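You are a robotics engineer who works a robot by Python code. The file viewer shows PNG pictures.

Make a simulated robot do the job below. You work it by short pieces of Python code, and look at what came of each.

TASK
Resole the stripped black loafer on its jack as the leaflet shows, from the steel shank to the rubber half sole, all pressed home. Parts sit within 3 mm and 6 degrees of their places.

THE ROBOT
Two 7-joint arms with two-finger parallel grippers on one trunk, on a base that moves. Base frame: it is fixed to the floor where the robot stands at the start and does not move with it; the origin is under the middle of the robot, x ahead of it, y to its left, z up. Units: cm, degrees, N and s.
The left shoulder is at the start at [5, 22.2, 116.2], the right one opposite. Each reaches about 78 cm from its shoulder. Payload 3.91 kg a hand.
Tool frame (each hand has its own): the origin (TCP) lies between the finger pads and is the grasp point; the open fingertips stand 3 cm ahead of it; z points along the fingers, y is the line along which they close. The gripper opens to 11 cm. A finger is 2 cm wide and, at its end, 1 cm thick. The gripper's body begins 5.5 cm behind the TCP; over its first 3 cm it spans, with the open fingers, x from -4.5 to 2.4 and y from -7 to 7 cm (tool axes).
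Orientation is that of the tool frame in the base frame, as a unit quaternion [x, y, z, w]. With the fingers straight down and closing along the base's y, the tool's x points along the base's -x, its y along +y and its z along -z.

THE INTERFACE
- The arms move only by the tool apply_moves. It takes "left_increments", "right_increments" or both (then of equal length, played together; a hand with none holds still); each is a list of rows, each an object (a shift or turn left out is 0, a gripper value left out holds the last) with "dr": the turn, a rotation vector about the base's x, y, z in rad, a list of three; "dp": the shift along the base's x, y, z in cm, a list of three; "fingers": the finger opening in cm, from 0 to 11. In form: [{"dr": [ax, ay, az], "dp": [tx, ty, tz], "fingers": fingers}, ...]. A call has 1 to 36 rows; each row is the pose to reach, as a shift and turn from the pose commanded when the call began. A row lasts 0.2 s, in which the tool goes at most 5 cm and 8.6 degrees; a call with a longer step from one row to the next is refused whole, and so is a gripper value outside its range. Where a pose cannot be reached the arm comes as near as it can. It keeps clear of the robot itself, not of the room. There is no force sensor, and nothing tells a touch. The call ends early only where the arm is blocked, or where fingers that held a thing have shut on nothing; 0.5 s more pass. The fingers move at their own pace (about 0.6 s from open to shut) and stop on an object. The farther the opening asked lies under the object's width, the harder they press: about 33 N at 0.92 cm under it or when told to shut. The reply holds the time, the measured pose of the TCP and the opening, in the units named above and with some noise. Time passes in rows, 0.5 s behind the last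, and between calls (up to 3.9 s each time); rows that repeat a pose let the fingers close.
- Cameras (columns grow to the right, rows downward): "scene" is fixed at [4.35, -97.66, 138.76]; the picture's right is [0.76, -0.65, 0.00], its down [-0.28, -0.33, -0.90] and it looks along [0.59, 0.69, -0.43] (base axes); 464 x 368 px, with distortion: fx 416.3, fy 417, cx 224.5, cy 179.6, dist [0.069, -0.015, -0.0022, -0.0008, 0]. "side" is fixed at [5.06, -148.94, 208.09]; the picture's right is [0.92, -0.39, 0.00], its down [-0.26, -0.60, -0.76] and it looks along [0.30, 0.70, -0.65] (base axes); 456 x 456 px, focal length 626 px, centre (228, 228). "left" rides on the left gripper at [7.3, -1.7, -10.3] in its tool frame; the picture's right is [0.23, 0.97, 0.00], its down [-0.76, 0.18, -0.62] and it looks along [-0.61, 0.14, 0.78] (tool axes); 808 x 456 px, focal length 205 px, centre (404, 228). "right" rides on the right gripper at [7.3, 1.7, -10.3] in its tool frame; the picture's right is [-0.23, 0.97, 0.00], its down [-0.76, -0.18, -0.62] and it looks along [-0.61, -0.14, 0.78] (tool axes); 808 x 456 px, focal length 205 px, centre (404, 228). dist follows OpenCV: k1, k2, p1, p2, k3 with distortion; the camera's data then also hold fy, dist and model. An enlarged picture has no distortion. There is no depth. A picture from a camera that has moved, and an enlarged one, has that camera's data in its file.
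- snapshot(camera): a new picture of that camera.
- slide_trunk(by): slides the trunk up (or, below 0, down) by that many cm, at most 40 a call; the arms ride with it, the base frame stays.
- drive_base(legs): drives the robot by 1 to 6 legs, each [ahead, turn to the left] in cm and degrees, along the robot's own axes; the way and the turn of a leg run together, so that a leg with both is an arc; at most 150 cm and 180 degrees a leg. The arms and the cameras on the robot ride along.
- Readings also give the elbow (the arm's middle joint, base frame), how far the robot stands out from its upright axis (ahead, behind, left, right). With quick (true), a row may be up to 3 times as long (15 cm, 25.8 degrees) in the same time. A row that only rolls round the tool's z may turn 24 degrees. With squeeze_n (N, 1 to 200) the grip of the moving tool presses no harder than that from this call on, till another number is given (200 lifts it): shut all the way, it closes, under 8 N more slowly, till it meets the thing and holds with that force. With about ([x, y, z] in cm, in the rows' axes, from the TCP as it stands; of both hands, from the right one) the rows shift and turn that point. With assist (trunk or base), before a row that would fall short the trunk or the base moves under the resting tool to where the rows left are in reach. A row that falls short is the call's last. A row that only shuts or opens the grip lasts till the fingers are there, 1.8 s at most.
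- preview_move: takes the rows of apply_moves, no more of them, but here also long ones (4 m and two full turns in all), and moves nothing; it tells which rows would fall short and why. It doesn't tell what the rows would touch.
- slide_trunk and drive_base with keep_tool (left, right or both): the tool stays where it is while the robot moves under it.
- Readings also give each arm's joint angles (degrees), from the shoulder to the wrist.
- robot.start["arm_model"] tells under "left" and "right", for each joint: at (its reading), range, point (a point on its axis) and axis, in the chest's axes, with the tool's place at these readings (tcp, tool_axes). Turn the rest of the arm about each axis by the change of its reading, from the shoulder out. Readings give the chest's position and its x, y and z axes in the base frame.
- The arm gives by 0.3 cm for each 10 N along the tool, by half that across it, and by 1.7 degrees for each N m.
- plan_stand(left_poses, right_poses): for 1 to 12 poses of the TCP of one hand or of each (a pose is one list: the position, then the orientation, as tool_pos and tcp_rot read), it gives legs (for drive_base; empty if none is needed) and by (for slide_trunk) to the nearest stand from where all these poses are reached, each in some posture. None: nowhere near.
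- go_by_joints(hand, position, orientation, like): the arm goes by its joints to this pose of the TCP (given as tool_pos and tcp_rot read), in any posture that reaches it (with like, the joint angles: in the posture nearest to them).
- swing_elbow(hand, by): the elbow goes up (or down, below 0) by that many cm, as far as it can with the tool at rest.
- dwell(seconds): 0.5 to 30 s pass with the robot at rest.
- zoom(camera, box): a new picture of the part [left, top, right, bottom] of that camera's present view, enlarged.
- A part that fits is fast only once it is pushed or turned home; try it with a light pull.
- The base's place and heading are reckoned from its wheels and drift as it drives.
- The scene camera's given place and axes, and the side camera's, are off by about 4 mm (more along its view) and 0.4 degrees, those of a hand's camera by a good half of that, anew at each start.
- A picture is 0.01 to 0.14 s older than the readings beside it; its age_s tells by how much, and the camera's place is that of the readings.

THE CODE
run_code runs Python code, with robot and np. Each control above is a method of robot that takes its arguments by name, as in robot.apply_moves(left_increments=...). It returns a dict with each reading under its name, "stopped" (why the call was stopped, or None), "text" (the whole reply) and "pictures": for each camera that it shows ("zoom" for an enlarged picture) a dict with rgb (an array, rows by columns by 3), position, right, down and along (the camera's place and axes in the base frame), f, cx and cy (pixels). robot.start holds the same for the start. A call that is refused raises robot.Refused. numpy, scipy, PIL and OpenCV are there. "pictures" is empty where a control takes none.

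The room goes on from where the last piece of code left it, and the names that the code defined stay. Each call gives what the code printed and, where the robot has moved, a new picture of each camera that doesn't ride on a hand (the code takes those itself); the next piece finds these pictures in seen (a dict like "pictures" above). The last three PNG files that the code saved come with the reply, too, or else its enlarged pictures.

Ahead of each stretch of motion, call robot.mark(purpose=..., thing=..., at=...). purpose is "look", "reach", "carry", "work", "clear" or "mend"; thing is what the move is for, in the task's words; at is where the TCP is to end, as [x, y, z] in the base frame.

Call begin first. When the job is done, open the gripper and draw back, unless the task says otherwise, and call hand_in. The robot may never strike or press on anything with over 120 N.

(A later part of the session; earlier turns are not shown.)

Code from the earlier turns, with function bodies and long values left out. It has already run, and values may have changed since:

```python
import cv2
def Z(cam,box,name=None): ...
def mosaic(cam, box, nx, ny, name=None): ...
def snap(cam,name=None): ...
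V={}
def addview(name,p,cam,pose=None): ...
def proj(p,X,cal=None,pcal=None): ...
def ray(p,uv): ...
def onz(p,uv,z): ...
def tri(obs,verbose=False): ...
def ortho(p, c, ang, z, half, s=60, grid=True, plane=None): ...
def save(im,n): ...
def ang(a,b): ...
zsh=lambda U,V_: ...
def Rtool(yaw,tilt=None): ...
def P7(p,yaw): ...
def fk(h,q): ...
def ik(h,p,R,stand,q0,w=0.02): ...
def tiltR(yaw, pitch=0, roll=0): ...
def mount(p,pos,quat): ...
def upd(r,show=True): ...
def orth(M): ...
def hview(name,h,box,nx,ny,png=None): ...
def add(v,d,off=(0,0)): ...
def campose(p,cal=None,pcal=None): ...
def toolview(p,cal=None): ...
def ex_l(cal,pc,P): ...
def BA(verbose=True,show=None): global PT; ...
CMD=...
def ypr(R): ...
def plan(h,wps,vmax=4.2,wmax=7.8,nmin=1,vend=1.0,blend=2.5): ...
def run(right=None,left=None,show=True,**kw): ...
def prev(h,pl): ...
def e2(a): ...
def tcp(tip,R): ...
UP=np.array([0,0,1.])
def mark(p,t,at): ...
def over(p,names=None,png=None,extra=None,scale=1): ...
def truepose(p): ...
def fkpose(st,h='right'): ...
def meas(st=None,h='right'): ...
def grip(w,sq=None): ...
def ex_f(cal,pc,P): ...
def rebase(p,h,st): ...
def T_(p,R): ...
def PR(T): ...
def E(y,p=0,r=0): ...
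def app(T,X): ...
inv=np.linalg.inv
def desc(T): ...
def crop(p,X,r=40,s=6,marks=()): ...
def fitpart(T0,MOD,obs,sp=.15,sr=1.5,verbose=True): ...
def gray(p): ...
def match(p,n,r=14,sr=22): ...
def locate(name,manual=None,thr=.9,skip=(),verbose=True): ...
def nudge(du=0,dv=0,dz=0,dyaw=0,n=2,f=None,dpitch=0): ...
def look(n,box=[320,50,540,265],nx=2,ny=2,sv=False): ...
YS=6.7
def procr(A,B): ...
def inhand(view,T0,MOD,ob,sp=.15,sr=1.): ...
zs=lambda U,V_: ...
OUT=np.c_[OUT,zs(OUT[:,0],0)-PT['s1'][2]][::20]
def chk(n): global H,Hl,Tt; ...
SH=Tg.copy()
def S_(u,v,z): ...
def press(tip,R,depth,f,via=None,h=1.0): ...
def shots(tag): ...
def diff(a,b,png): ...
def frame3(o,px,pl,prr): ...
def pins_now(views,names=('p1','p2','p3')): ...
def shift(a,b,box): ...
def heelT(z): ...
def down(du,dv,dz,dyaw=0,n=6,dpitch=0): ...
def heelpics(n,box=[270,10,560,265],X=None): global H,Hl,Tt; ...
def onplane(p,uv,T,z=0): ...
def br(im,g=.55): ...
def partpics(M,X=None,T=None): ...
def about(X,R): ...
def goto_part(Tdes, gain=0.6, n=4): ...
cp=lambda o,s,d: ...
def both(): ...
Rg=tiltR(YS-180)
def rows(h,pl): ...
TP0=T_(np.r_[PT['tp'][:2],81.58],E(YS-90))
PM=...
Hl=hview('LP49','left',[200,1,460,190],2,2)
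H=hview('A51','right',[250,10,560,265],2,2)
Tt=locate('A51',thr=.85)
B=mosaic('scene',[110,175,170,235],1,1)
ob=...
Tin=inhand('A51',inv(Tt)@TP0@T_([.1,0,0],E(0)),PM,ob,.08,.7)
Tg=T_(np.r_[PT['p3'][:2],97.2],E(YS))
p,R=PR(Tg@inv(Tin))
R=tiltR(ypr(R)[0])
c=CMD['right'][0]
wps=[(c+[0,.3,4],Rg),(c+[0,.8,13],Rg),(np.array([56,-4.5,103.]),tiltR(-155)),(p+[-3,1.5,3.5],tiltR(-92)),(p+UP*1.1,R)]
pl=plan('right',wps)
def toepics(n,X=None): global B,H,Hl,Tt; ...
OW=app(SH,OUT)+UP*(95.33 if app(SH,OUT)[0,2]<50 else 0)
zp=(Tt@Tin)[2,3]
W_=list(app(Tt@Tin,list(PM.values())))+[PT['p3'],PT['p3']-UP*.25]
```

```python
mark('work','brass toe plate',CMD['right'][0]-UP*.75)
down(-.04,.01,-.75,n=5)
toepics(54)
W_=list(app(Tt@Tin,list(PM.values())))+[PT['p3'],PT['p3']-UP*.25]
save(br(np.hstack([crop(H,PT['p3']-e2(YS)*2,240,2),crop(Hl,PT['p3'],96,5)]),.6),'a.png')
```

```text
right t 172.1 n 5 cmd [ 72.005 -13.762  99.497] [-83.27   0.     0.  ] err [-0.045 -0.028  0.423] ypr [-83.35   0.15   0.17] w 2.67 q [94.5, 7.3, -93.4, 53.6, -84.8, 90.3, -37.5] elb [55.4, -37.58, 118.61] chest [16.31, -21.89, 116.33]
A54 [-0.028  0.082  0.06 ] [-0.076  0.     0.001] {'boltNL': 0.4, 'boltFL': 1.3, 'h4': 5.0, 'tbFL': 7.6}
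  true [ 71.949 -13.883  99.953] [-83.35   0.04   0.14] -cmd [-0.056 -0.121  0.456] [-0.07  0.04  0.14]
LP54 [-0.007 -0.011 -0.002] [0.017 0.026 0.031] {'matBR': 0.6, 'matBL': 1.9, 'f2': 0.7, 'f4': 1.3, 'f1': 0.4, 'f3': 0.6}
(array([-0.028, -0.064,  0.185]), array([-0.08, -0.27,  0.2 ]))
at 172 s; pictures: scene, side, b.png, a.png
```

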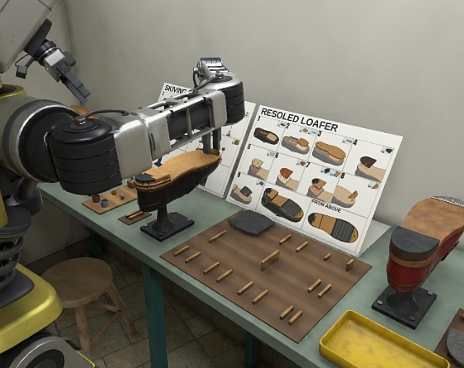

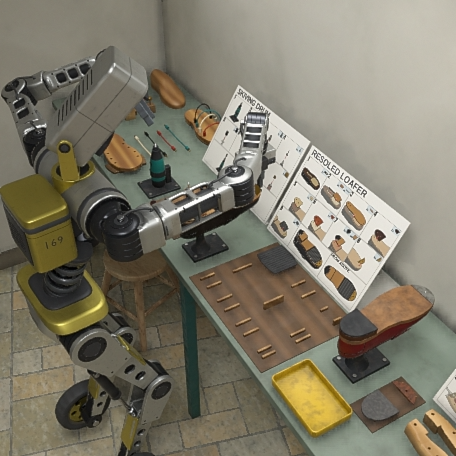

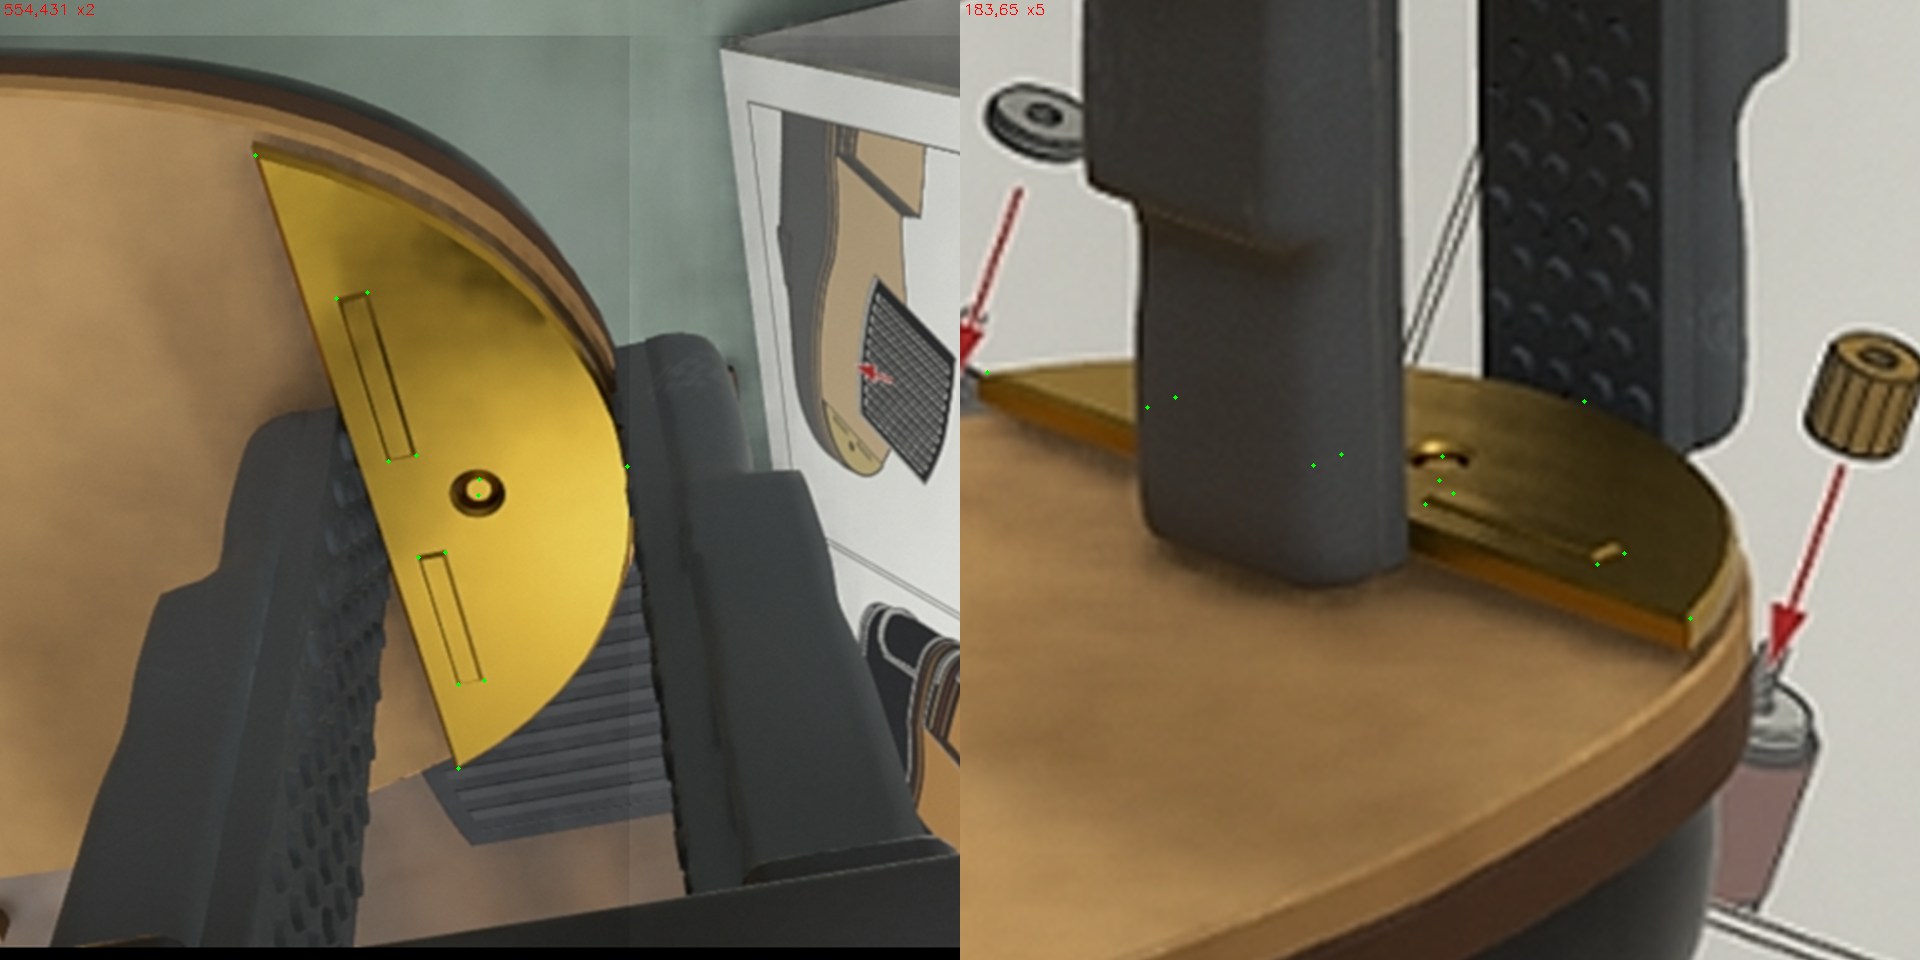

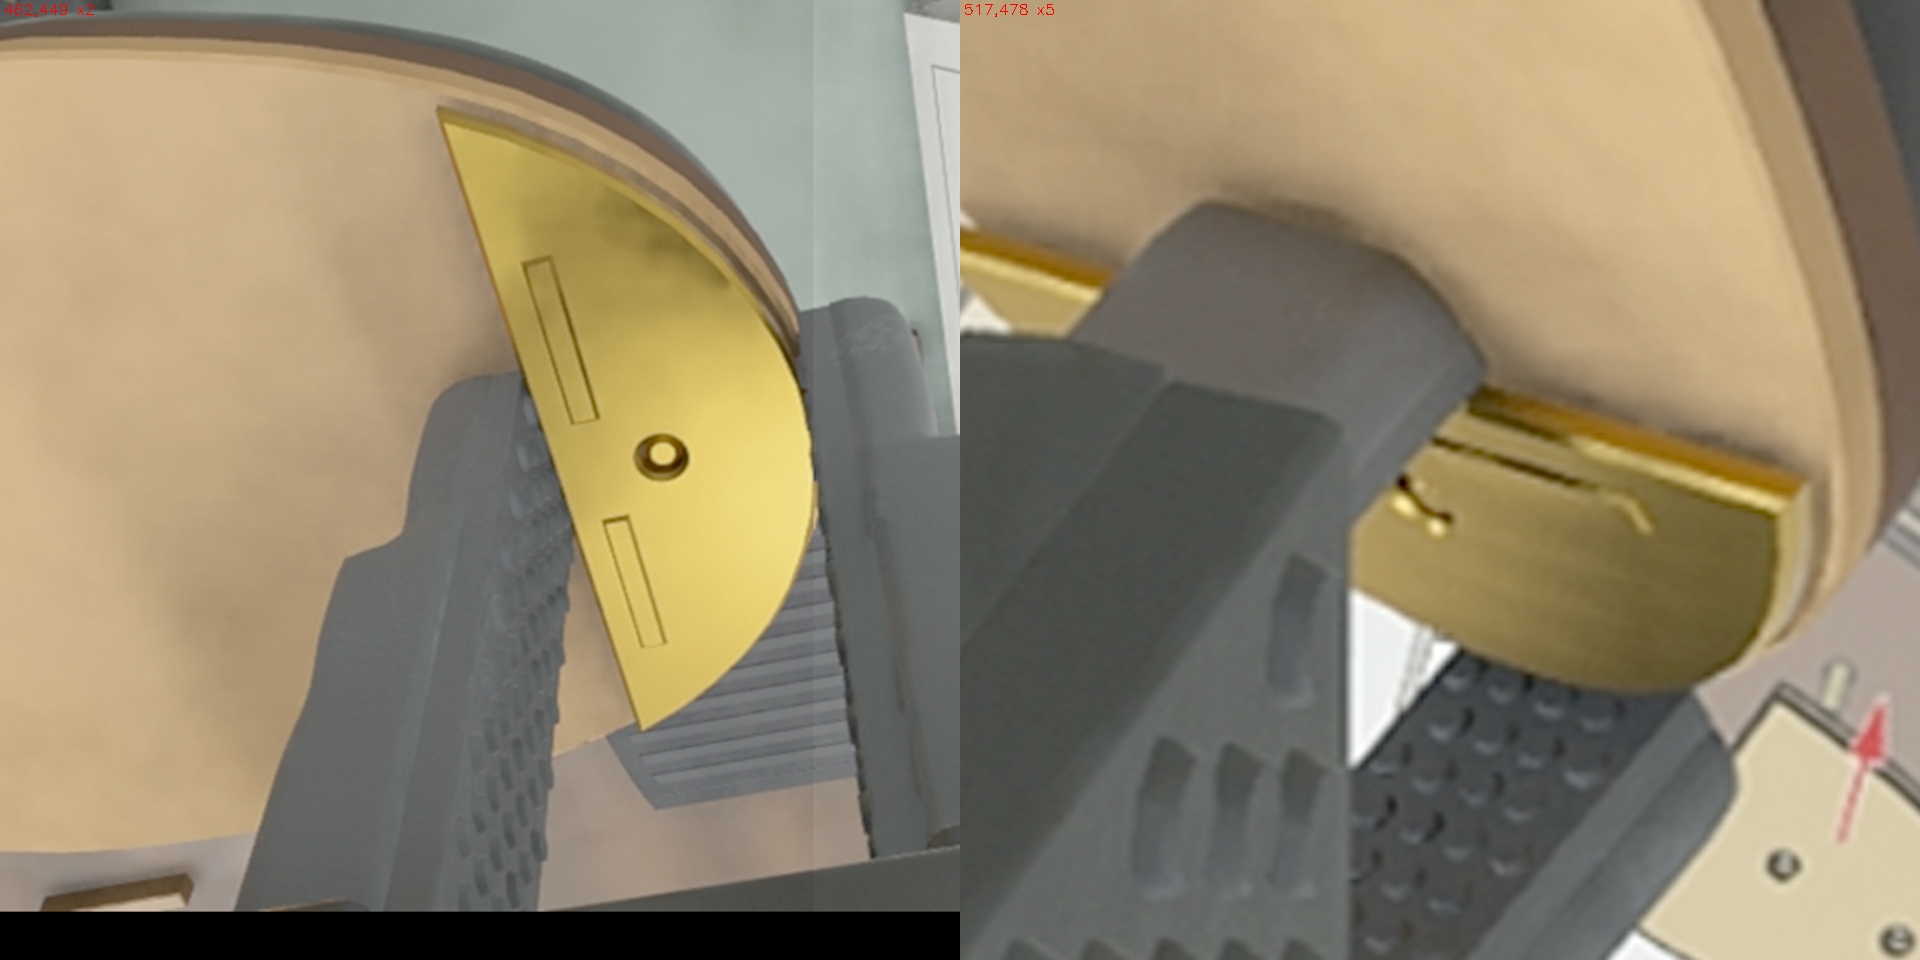

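```python
c,R=CMD['right'][0].copy(),CMD['right'][1]; cg=c+UP*.45
tip=c+e2(YS)*-.17; tip[2]=97.25
mark('work','brass toe plate',tip+UP*2)
run(right=[(c+UP*.3,R,0.),(c+UP*.47,R,0.),(c+UP*.47,R,3.4),(c+UP*.8,R,3.4),(c+UP*1.5,R,3.4)])
toepics(55)
```

```text
right t 173.6 n 5 cmd [ 72.005 -13.762 100.997] [-83.27   0.     0.  ] err [0.045 0.142 0.013] ypr [-83.35   0.15   0.17] w 3.37 q [95.6, 7.0, -93.0, 52.7, -84.3, 91.3, -38.0] elb [55.2, -37.68, 119.29] chest [16.35, -21.89, 116.31]
A55 [-0.03   0.127  0.063] [-0.053  0.004 -0.04 ] {'boltNL': 1.4, 'boltFL': 2.0, 'h4': 4.6, 'tbNL': 0.7, 'tbFL': 5.3}
  true [ 72.098 -13.826 101.088] [-83.31   0.08   0.15] -cmd [ 0.093 -0.063  0.091] [-0.04  0.08  0.15]
LP55 [-0.012 -0.011  0.041] [-0.031  0.053 -0.003] {'matBR': 0.4, 'matBL': 0.2, 'f2': 0.7, 'f4': 1.2, 'f1': 0.4, 'f3': 0.8}
(array([ 0.128, -0.023,  1.319]), array([-0.04, -0.28,  0.23]))
at 174 s; pictures: scene, side, a.png, b.png
```

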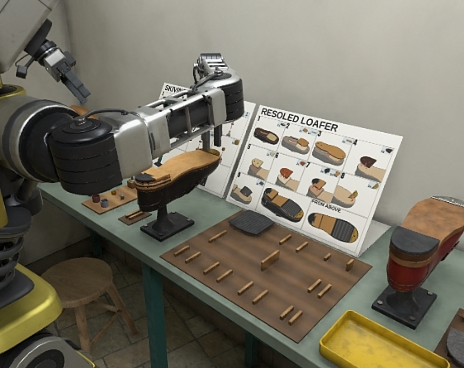

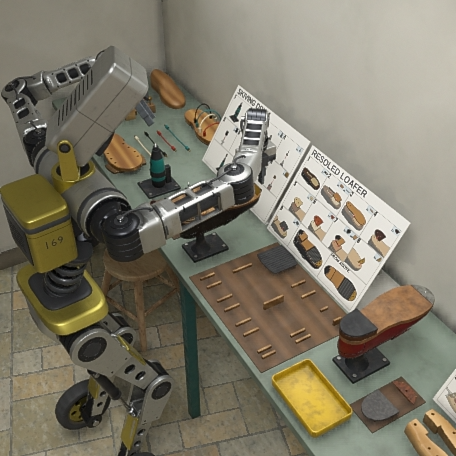

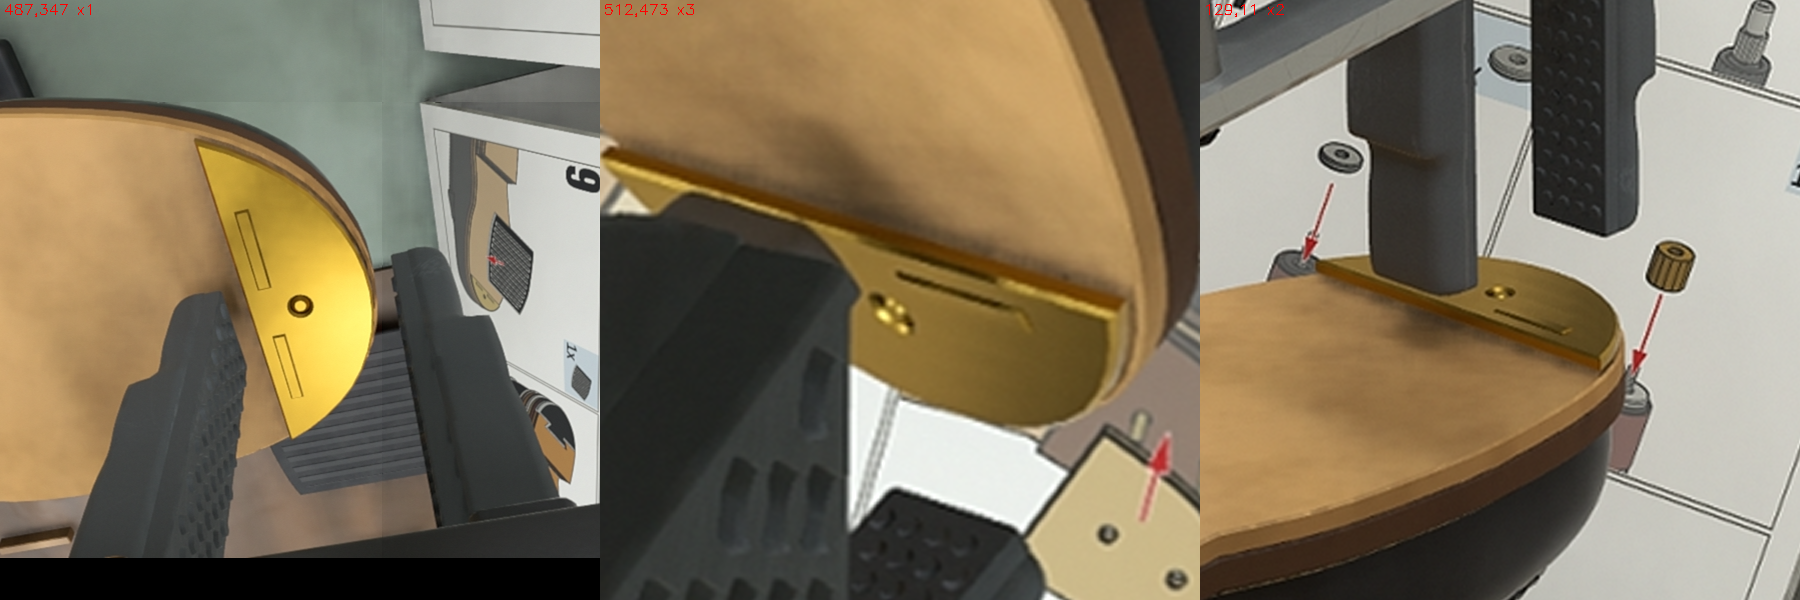

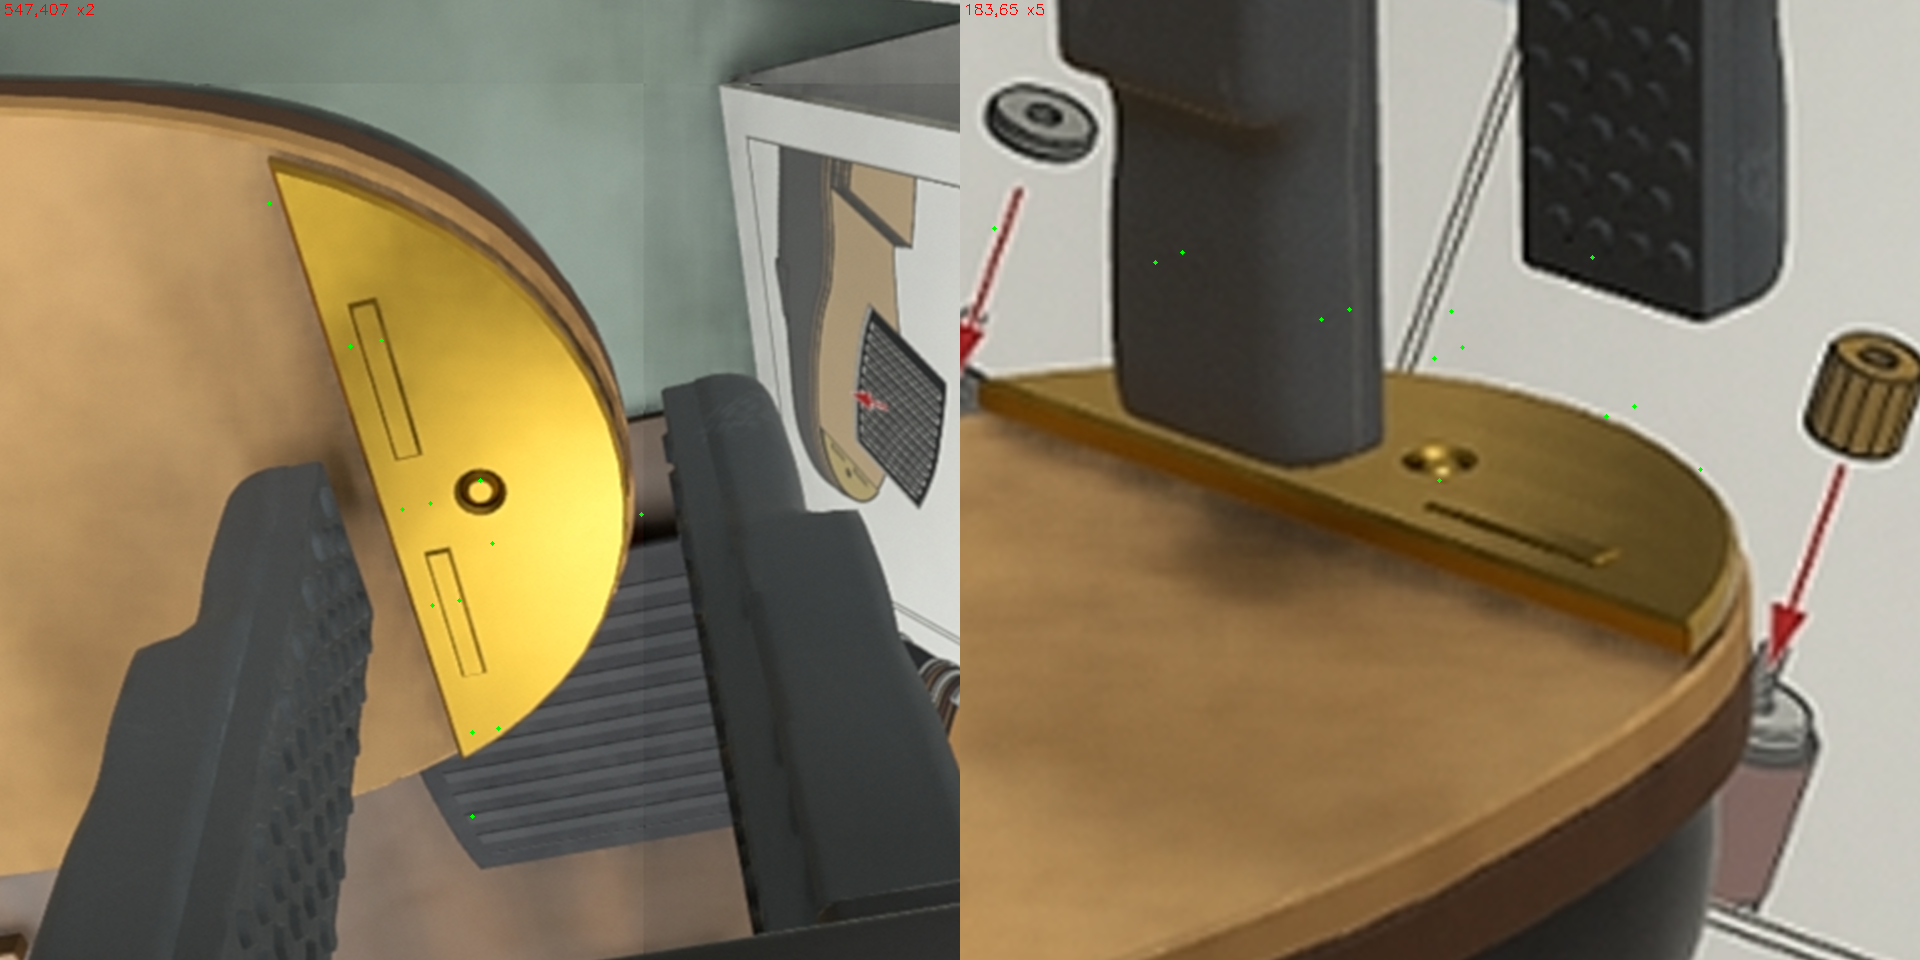

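```python
B55=B
p=tip+UP*3
run(right=[(p+UP*.72,R,.6),(p+UP*.6,R,.6),(p+UP*.4,R,.6),(p+UP*.1,R,.6),(p-UP*.35,R,.6),(p-UP*.8,R,.6),(p-UP*1.15,R,.6)])
toepics(56); S7=shots('c'); save(S7['rgb'],'c.png')
```

```text
right t 175.9 n 7 cmd [ 71.836 -13.782  99.1  ] [-83.27   0.     0.  ] err [-0.036  0.062  1.21 ] ypr [-83.35   0.23   0.26] w 0.89 q [94.7, 7.2, -93.2, 53.4, -84.8, 90.5, -37.6] elb [55.46, -37.46, 118.56] chest [16.16, -21.97, 116.34]
A56 [0.004 0.04  0.124] [-0.029  0.04  -0.036] {'boltNL': 0.4, 'boltFL': 0.9, 'tbFL': 6.4}
  true [ 71.869 -13.86  100.247] [-83.27   0.16   0.28] -cmd [ 0.033 -0.078  1.147] [-0.    0.16  0.28]
LP56 [ 0.016  0.009 -0.012] [0.017 0.007 0.039] {'matBR': 0.2, 'matBL': 1.4, 'f2': 0.6, 'f4': 1.5, 'f1': 0.3, 'f3': 0.6}
(array([-0.098, -0.027,  0.478]), array([-0.01, -0.41,  0.31]))
at 176 s; pictures: scene, side, a.png, b.png, c.png
```

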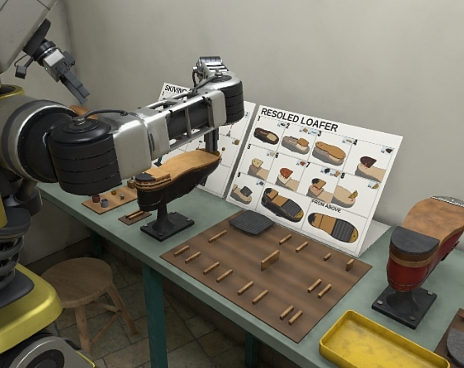

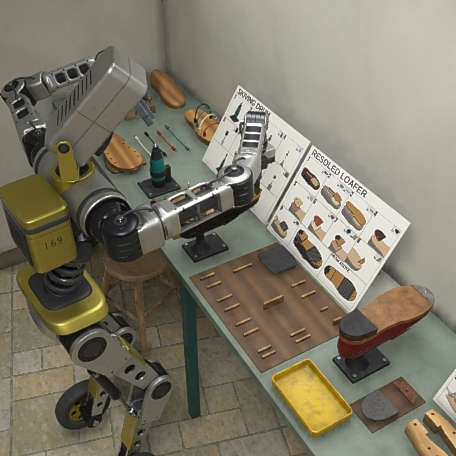

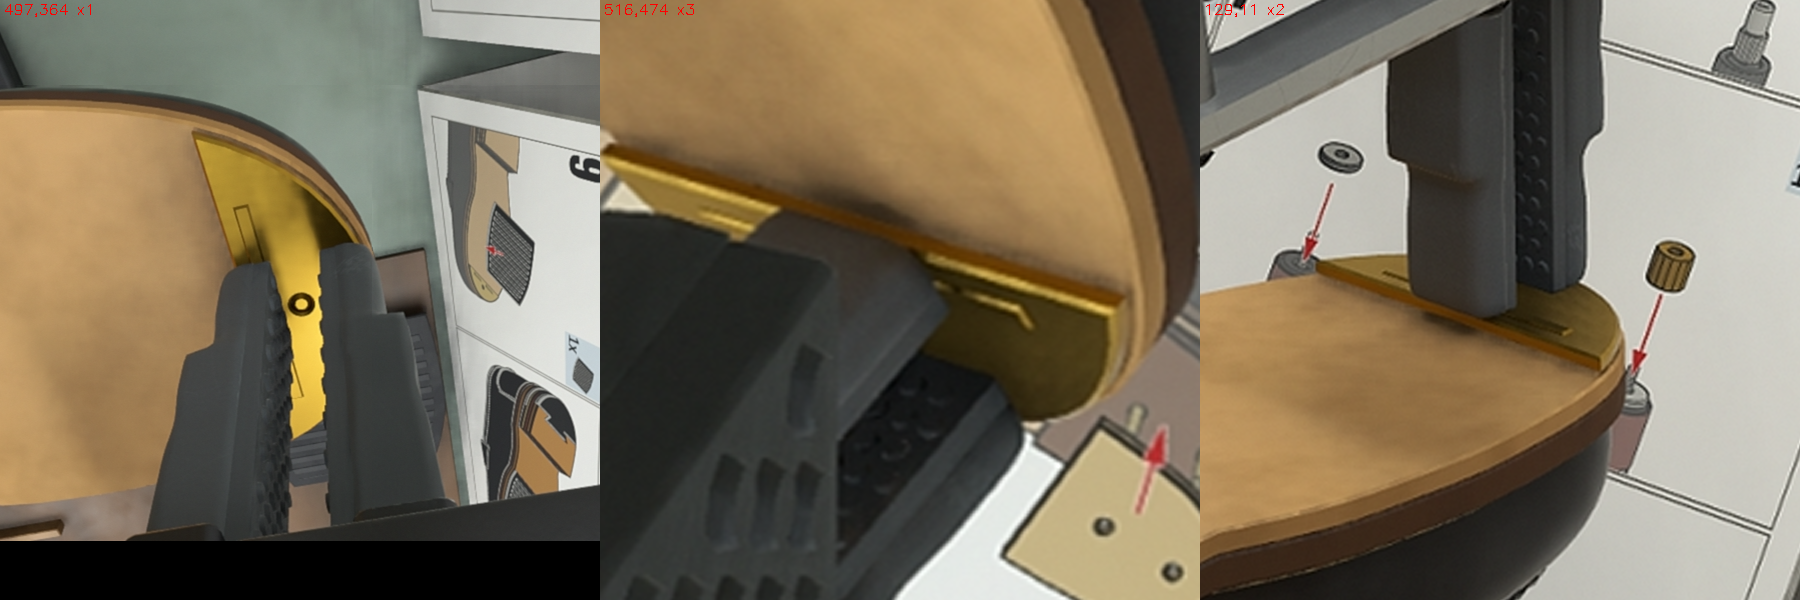

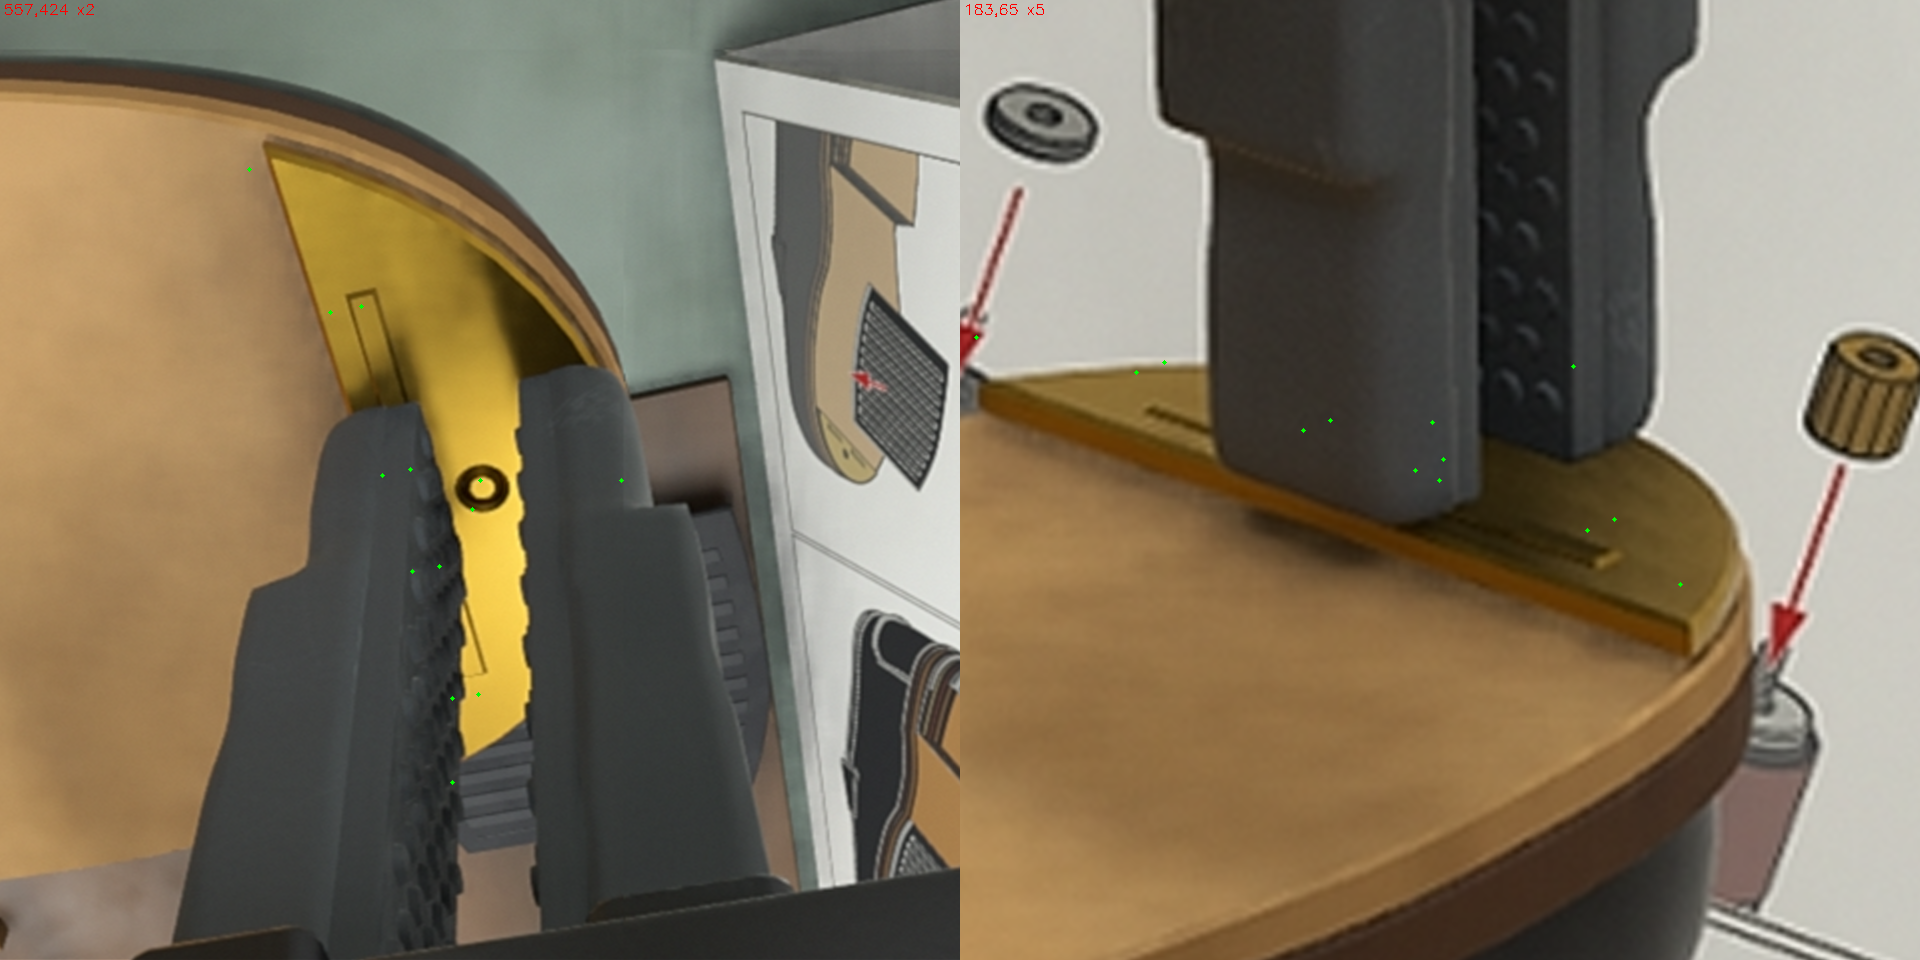

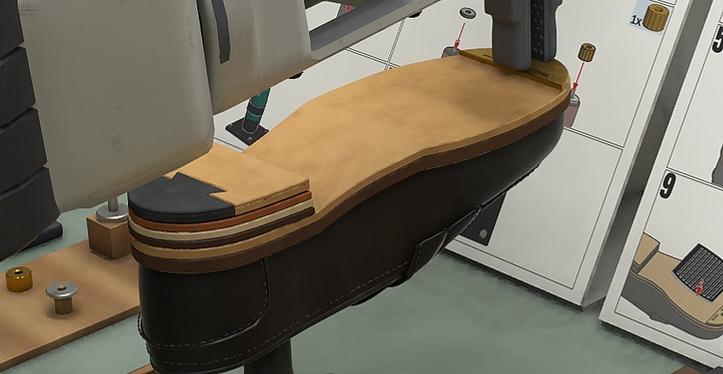

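```python
q=c.copy(); q[2]=100.04
mark('work','brass toe plate',q+UP*.2)
run(right=[(p-UP*.5,R,.6),(p+UP*.15,R,.6),(q+UP*.6,R,3.4),(q+UP*.55,R,3.4),(q+UP*.3,R,3.4),(q+UP*.08,R,3.4),(q,R,3.4)])
grip(2.3,4)
toepics(57); B57=B
run(right=[(q+UP*z,R,2.3) for z in (.08,.17,.25)])
toepics(58)
save(np.hstack([crop(B57,PT['p3'],120,4),crop(B,PT['p3'],120,4)]),'b.png')
```

```text
right t 177.5 n 7 cmd [ 72.005 -13.762 100.04 ] [-83.27   0.     0.  ] err [-0.035  0.082  0.02 ] ypr [-83.35  -0.09   0.08] w 3.36 q [94.6, 7.1, -93.3, 53.1, -84.8, 90.5, -37.7] elb [55.46, -37.46, 118.56] chest [16.31, -21.88, 116.21]
grip 178.8 None 2.72 err [-0.003  0.005 -0.024]
A57 [0.011 0.062 0.04 ] [-0.064  0.016  0.016] {'boltNL': 0.5, 'boltFL': 1.3, 'h4': 4.6, 'tbFL': 7.6}
  true [ 72.006 -13.844 100.032] [-83.31  -0.07   0.  ] -cmd [ 0.002 -0.081 -0.008] [-0.04 -0.07  0.  ]
LP57 [-0.018  0.045  0.002] [-0.034 -0.01   0.015] {'matBR': 0.3, 'matBL': 1.5, 'f2': 0.4, 'f4': 2.5, 'f1': 0.4, 'f3': 0.5}
(array([ 0.028, -0.037,  0.264]), array([-0.04, -0.13,  0.09]))
STOPPED clock: 180.1
left_tool_pos: [48.91, 15.16, 111.93]
left_tcp_rot: [0.097, 0.94, -0.22, 0.242]
left_width: 10.99
left_joint angles: [93.0, 83.2, -72.0, 113.2, -62.6, 75.5, -172.5]
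left_elbow: [14.86, 30.71, 117.19]
right_tool_pos: [72.12, -13.64, 100.34]
right_tcp_rot: [0.664, 0.747, 0.0, 0.0]
right_width: 2.21
right_joint angles: [94.9, 6.8, -93.2, 52.7, -84.6, 90.9, -37.9]
right_elbow: [55.41, -37.31, 118.71]
right joints allow a turn about the tool's z of: [210.0, -130.0]
trunk travel left (down, up): [-40.5, 7.7]
robot x, y, heading: [16.54, -21.8, 13.1]
stands out: [62.0, 29.3, 57.7, 30.2]
chest position: [16.31, -21.88, 116.21]
chest axes: [[0.9743, 0.2252, 0.0], [-0.2252, 0.9743, 0.0], [0.0, 0.0, 1.0]]
stopped in row 3 (right hand): the held thing left the tool; the commanded pose is now the measured one
right t 180.1 n 3 cmd [ 72.005 -13.762 100.29 ] [-83.27   0.     0.  ] err [0.115 0.122 0.05 ] ypr [-83.27   0.     0.  ] w 2.21 q [94.9, 6.8, -93.2, 52.7, -84.6, 90.9, -37.9] elb [55.41, -37.31, 118.71] chest [16.31, -21.88, 116.21]
A58 [-0.034  0.061  0.036] [-0.062 -0.008  0.006] {'boltNL': 0.5, 'boltFL': 1.2, 'h4': 5.2, 'tbFL': 7.5}
  true [ 72.056 -13.712 100.325] [-83.28  -0.08   0.03] -cmd [0.051 0.051 0.035] [-0.01 -0.08  0.03]
LP58 [-0.019  0.073 -0.01 ] [-0.034 -0.027  0.017] {'matBR': 0.2, 'matBL': 1.6, 'f2': 0.3, 'f4': 2.0, 'f1': 0.5, 'f3': 0.4}
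(array([0.094, 0.088, 0.557]), array([-0.01, -0.16,  0.08]))
at 180 s; pictures: scene, side, a.png, b.png
```

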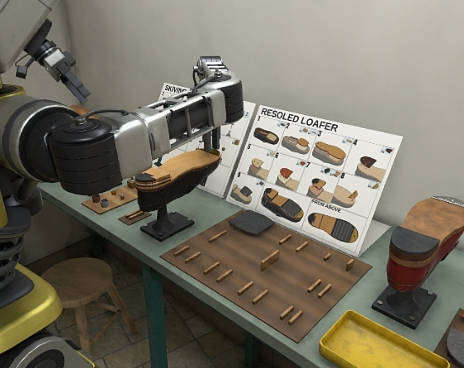

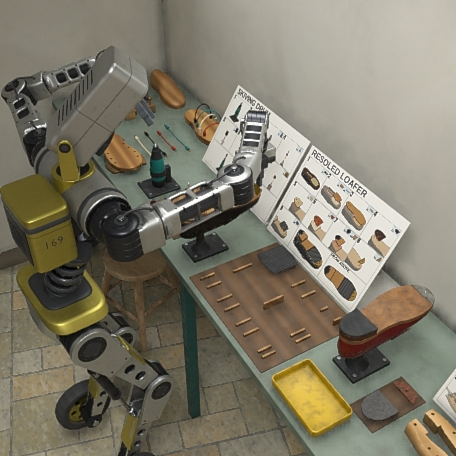

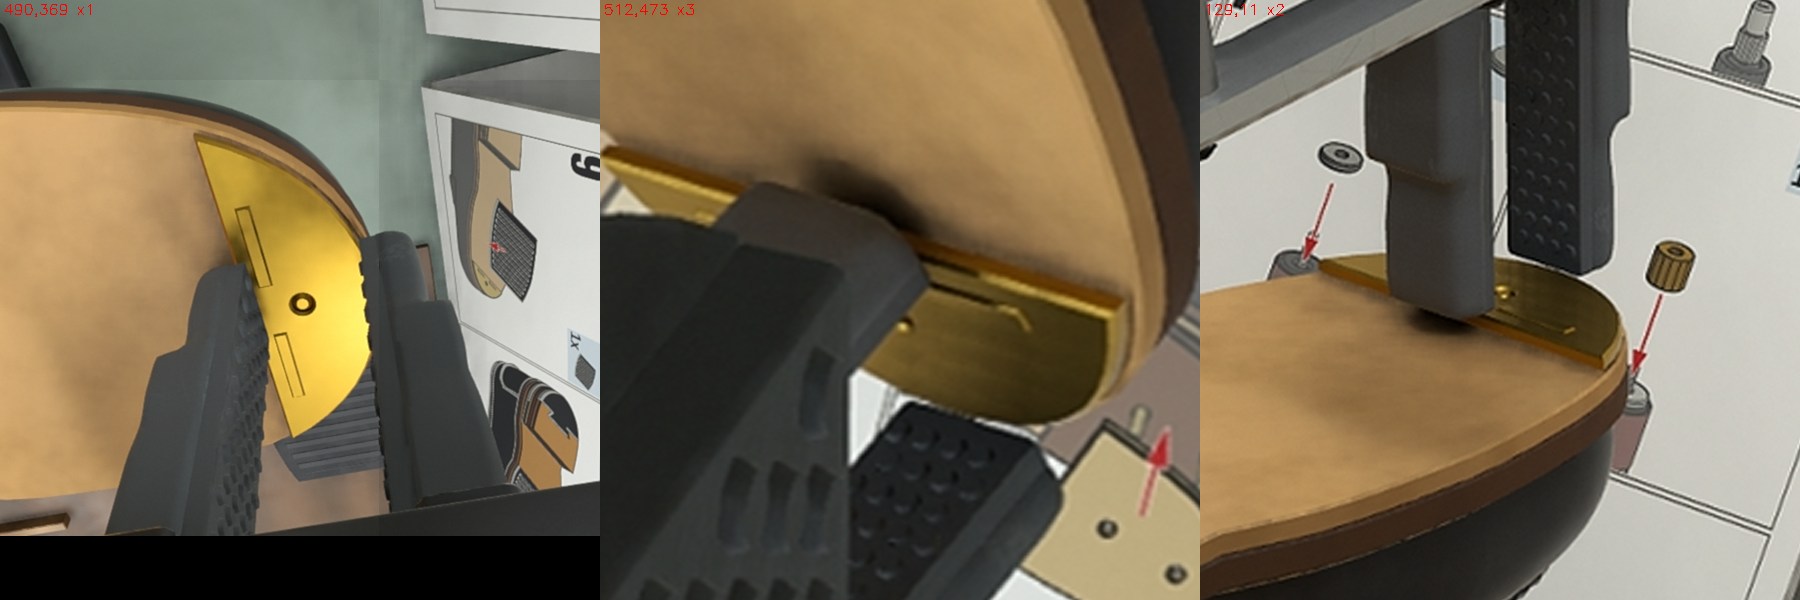

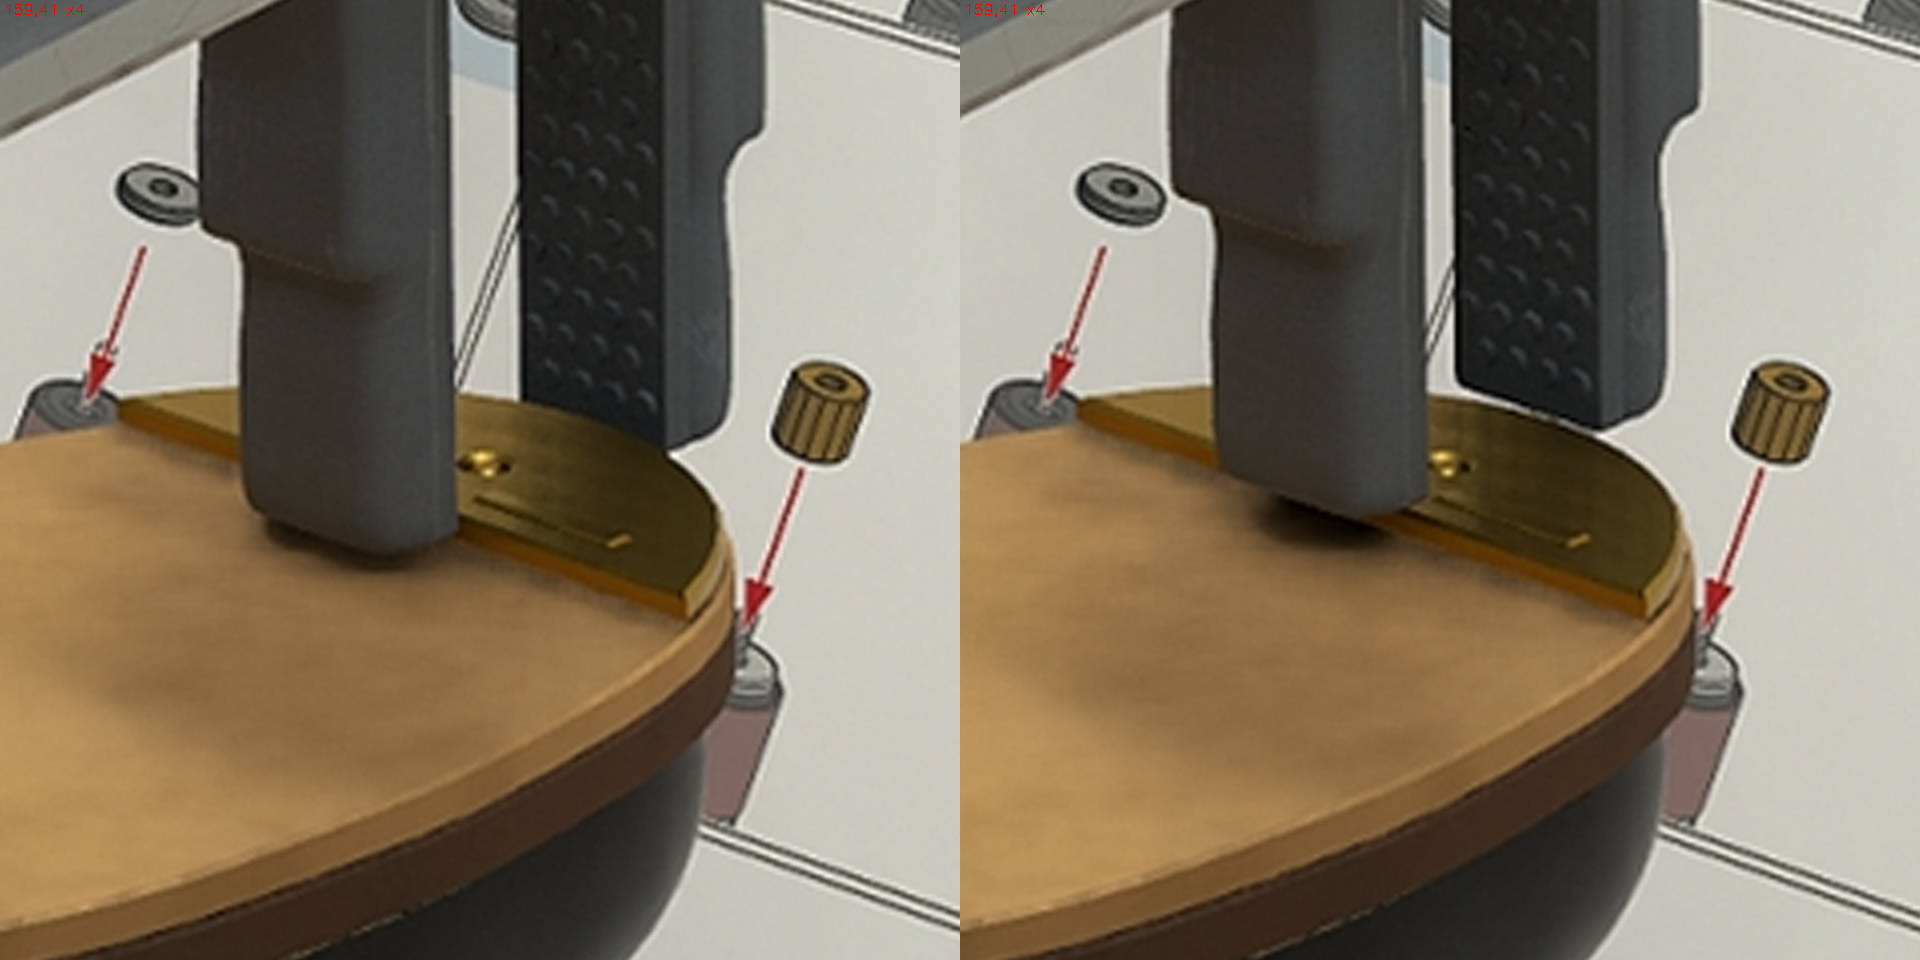

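```python
print(meas()[0],ypr(meas()[1]))
CMD['right']=[(Tt[:3,3]+meas()[0])/2,tiltR(-83.28,-.03,.02)]
HC=np.array([72.6,-29.7,81.5])
B=mosaic('scene',[215,195,285,250],2,1); addview('ScH',B,'scene')
S=mosaic('side',[245,228,315,290],1,1); addview('SiH',S,'side')
save(br(np.hstack([crop(B,HC,190,2.5) if False else crop(B,HC,160,3),crop(S,HC,160,3)]),.6),'a.png')
cand=[]
for n,p in V.items():
    if p['cam'] not in('right','left'): continue
    C,Rr=campose(p); X=np.array([PT['h1'],PT['h3'],PT['h4'],[76.7,-24.4,81.5]])
    if ((X-C)@Rr[:,2]).min()<1: continue
    uv=proj(p,X); h,w=p['rgb'].shape[:2]
    k=((uv>0)&(uv<[w,h])).all(1).sum()
    if k>=3: cand.append(n); print(n,k,C.round(0),end='; ')
ims=[]
for n in cand[:24]:
    im=br(ortho(V[n],HC,YS-90,81.5,(-7,7,-7,7),22,grid=False),.6).copy(); cv2.putText(im,n,(3,14),0,.5,(255,0,0),1); ims.append(im)
while len(ims)%6: ims.append(ims[0]*0)
save(np.vstack([np.hstack(ims[i:i+6]) for i in range(0,len(ims),6)]),'b.png')
```

```text
[ 72.1   -13.635 100.307] [-83.273  -0.023   0.011]
HL1 4 [ 27.  -6. 138.]; HR1 4 [ 22. -35. 128.]; F3 4 [ 22. -35. 128.]; HR2 4 [ 28. -36. 116.]; HR3 4 [ 51. -51. 116.]; HL3m 4 [ 43. -22. 138.]; Lh0 4 [ 27.  -6. 138.]; R0 4 [ 22. -35. 128.]; LP0 4 [ 37.  19. 117.]; A3 4 [ 45. -15. 110.]; LP1 4 [ 37.  19. 117.]; A4 3 [ 46. -15. 108.]; LP4 4 [ 37.  19. 117.]; A5 3 [ 46. -15. 108.]; LP5 4 [ 38.  19. 117.]; A6 3 [ 46. -15. 108.]; LP6 4 [ 37.  19. 117.]; A7 4 [ 46. -17. 107.]; LP7 4 [ 37.  19. 117.]; A8 4 [ 46. -18. 106.]; LP8 4 [ 37.  19. 118.]; A9 4 [ 58. -14. 111.]; LP9 4 [ 37.  19. 117.]; A10 4 [ 58. -14. 110.]; LP10 4 [ 37.  19. 117.]; A11 4 [ 58. -14. 110.]; LP11 4 [ 37.  19. 117.]; A12 4 [ 58. -14. 110.]; LP12 4 [ 37.  19. 117.]; A13 4 [ 58. -13. 110.]; LP13 4 [ 37.  19. 118.]; B3 3 [ 63. -26.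  97.]; B4 3 [ 63. -26.  95.]; A14 4 [ 48. -15. 112.]; LP14 4 [ 37.  19. 117.]; A15 4 [ 48. -15. 110.]; LP15 4 [ 37.  19. 117.]; A16 4 [ 48. -15. 109.]; LP16 4 [ 37.  19. 117.]; A17 4 [ 48. -15. 109.]; LP17 4 [ 37.  19. 117.]; A18 4 [ 56. -14. 110.]; LP18 4 [ 37.  19. 117.]; LP19 4 [ 37.  19. 118.]; LP20 4 [ 37.  19. 118.]; A21 4 [ 45. -15. 111.]; LP21 4 [ 37.  19. 118.]; A22 3 [ 46. -16. 109.]; LP22 4 [ 37.  19. 117.]; A23 3 [ 45. -15. 108.]; LP23 4 [ 37.  19. 118.]; LP24 4 [ 37.  19. 117.]; LP25 4 [ 37.  19. 117.]; A26 4 [ 45. -15. 111.]; LP26 4 [ 37.  19. 117.]; LP27 4 [ 37.  19. 117.]; A28 4 [ 44. -15. 111.]; LP28 4 [ 37.  19. 117.]; LP29 4 [ 37.  19. 117.]; A30 4 [ 51.  -8. 111.]; LP30 4 [ 37.  19. 117.]; A31 4 [ 51.  -8. 110.]; LP31 4 [ 37.  19. 117.]; A32 4 [ 51.  -8. 110.]; LP32 4 [ 37.  19. 117.]; LP33 4 [ 37.  19. 117.]; A34 4 [ 49.  -9. 111.]; LP34 4 [ 37.  19. 117.]; A35 4 [ 49.  -9. 111.]; LP35 4 [ 37.  19. 117.]; A36 4 [ 48.  -9. 110.]; LP36 4 [ 37.  19. 117.]; A37 4 [ 49.  -9. 111.]; LP37 4 [ 37.  19. 117.]; A38 4 [ 49.  -9. 111.]; LP38 4 [ 37.  19. 117.]; A39 4 [ 49.  -7. 110.]; LP39 4 [ 37.  19. 117.]; LP40 4 [ 37.  19. 117.]; A41 4 [ 45. -15. 111.]; LP41 4 [ 37.  19. 117.]; A42 4 [ 45. -15. 111.]; LP42 4 [ 37.  19. 117.]; A43 4 [ 45. -15. 110.]; LP43 4 [ 37.  19. 117.]; A44 4 [ 45. -15. 110.]; LP44 4 [ 37.  19. 117.]; A45 4 [ 45. -15. 110.]; LP45 4 [ 37.  19. 117.]; A46 4 [ 45. -15. 110.]; LP46 4 [ 37.  19. 117.]; A47 3 [ 45. -15. 110.]; LP47 4 [ 37.  19. 117.]; A48 4 [ 45. -15. 113.]; LP48 4 [ 37.  19. 117.]; LP49 4 [ 37.  19. 117.]; A52 4 [ 73.  -6. 111.]; LP52 4 [ 37.  19. 117.]; A53 4 [ 73.  -6. 110.]; LP53 4 [ 37.  19. 117.]; A54 4 [ 73.  -6. 110.]; LP54 4 [ 37.  19. 117.]; A55 4 [ 73.  -6. 111.]; LP55 4 [ 38.  19. 117.]; A56 4 [ 73.  -6. 111.]; LP56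 4 [ 37.  19. 118.]; A57 4 [ 73.  -6. 110.]; LP57 4 [ 37.  19. 117.]; A58 4 [ 73.  -6. 111.]; LP58 4 [ 37.  19. 117.];
at 180 s; pictures: a.png, b.png
```

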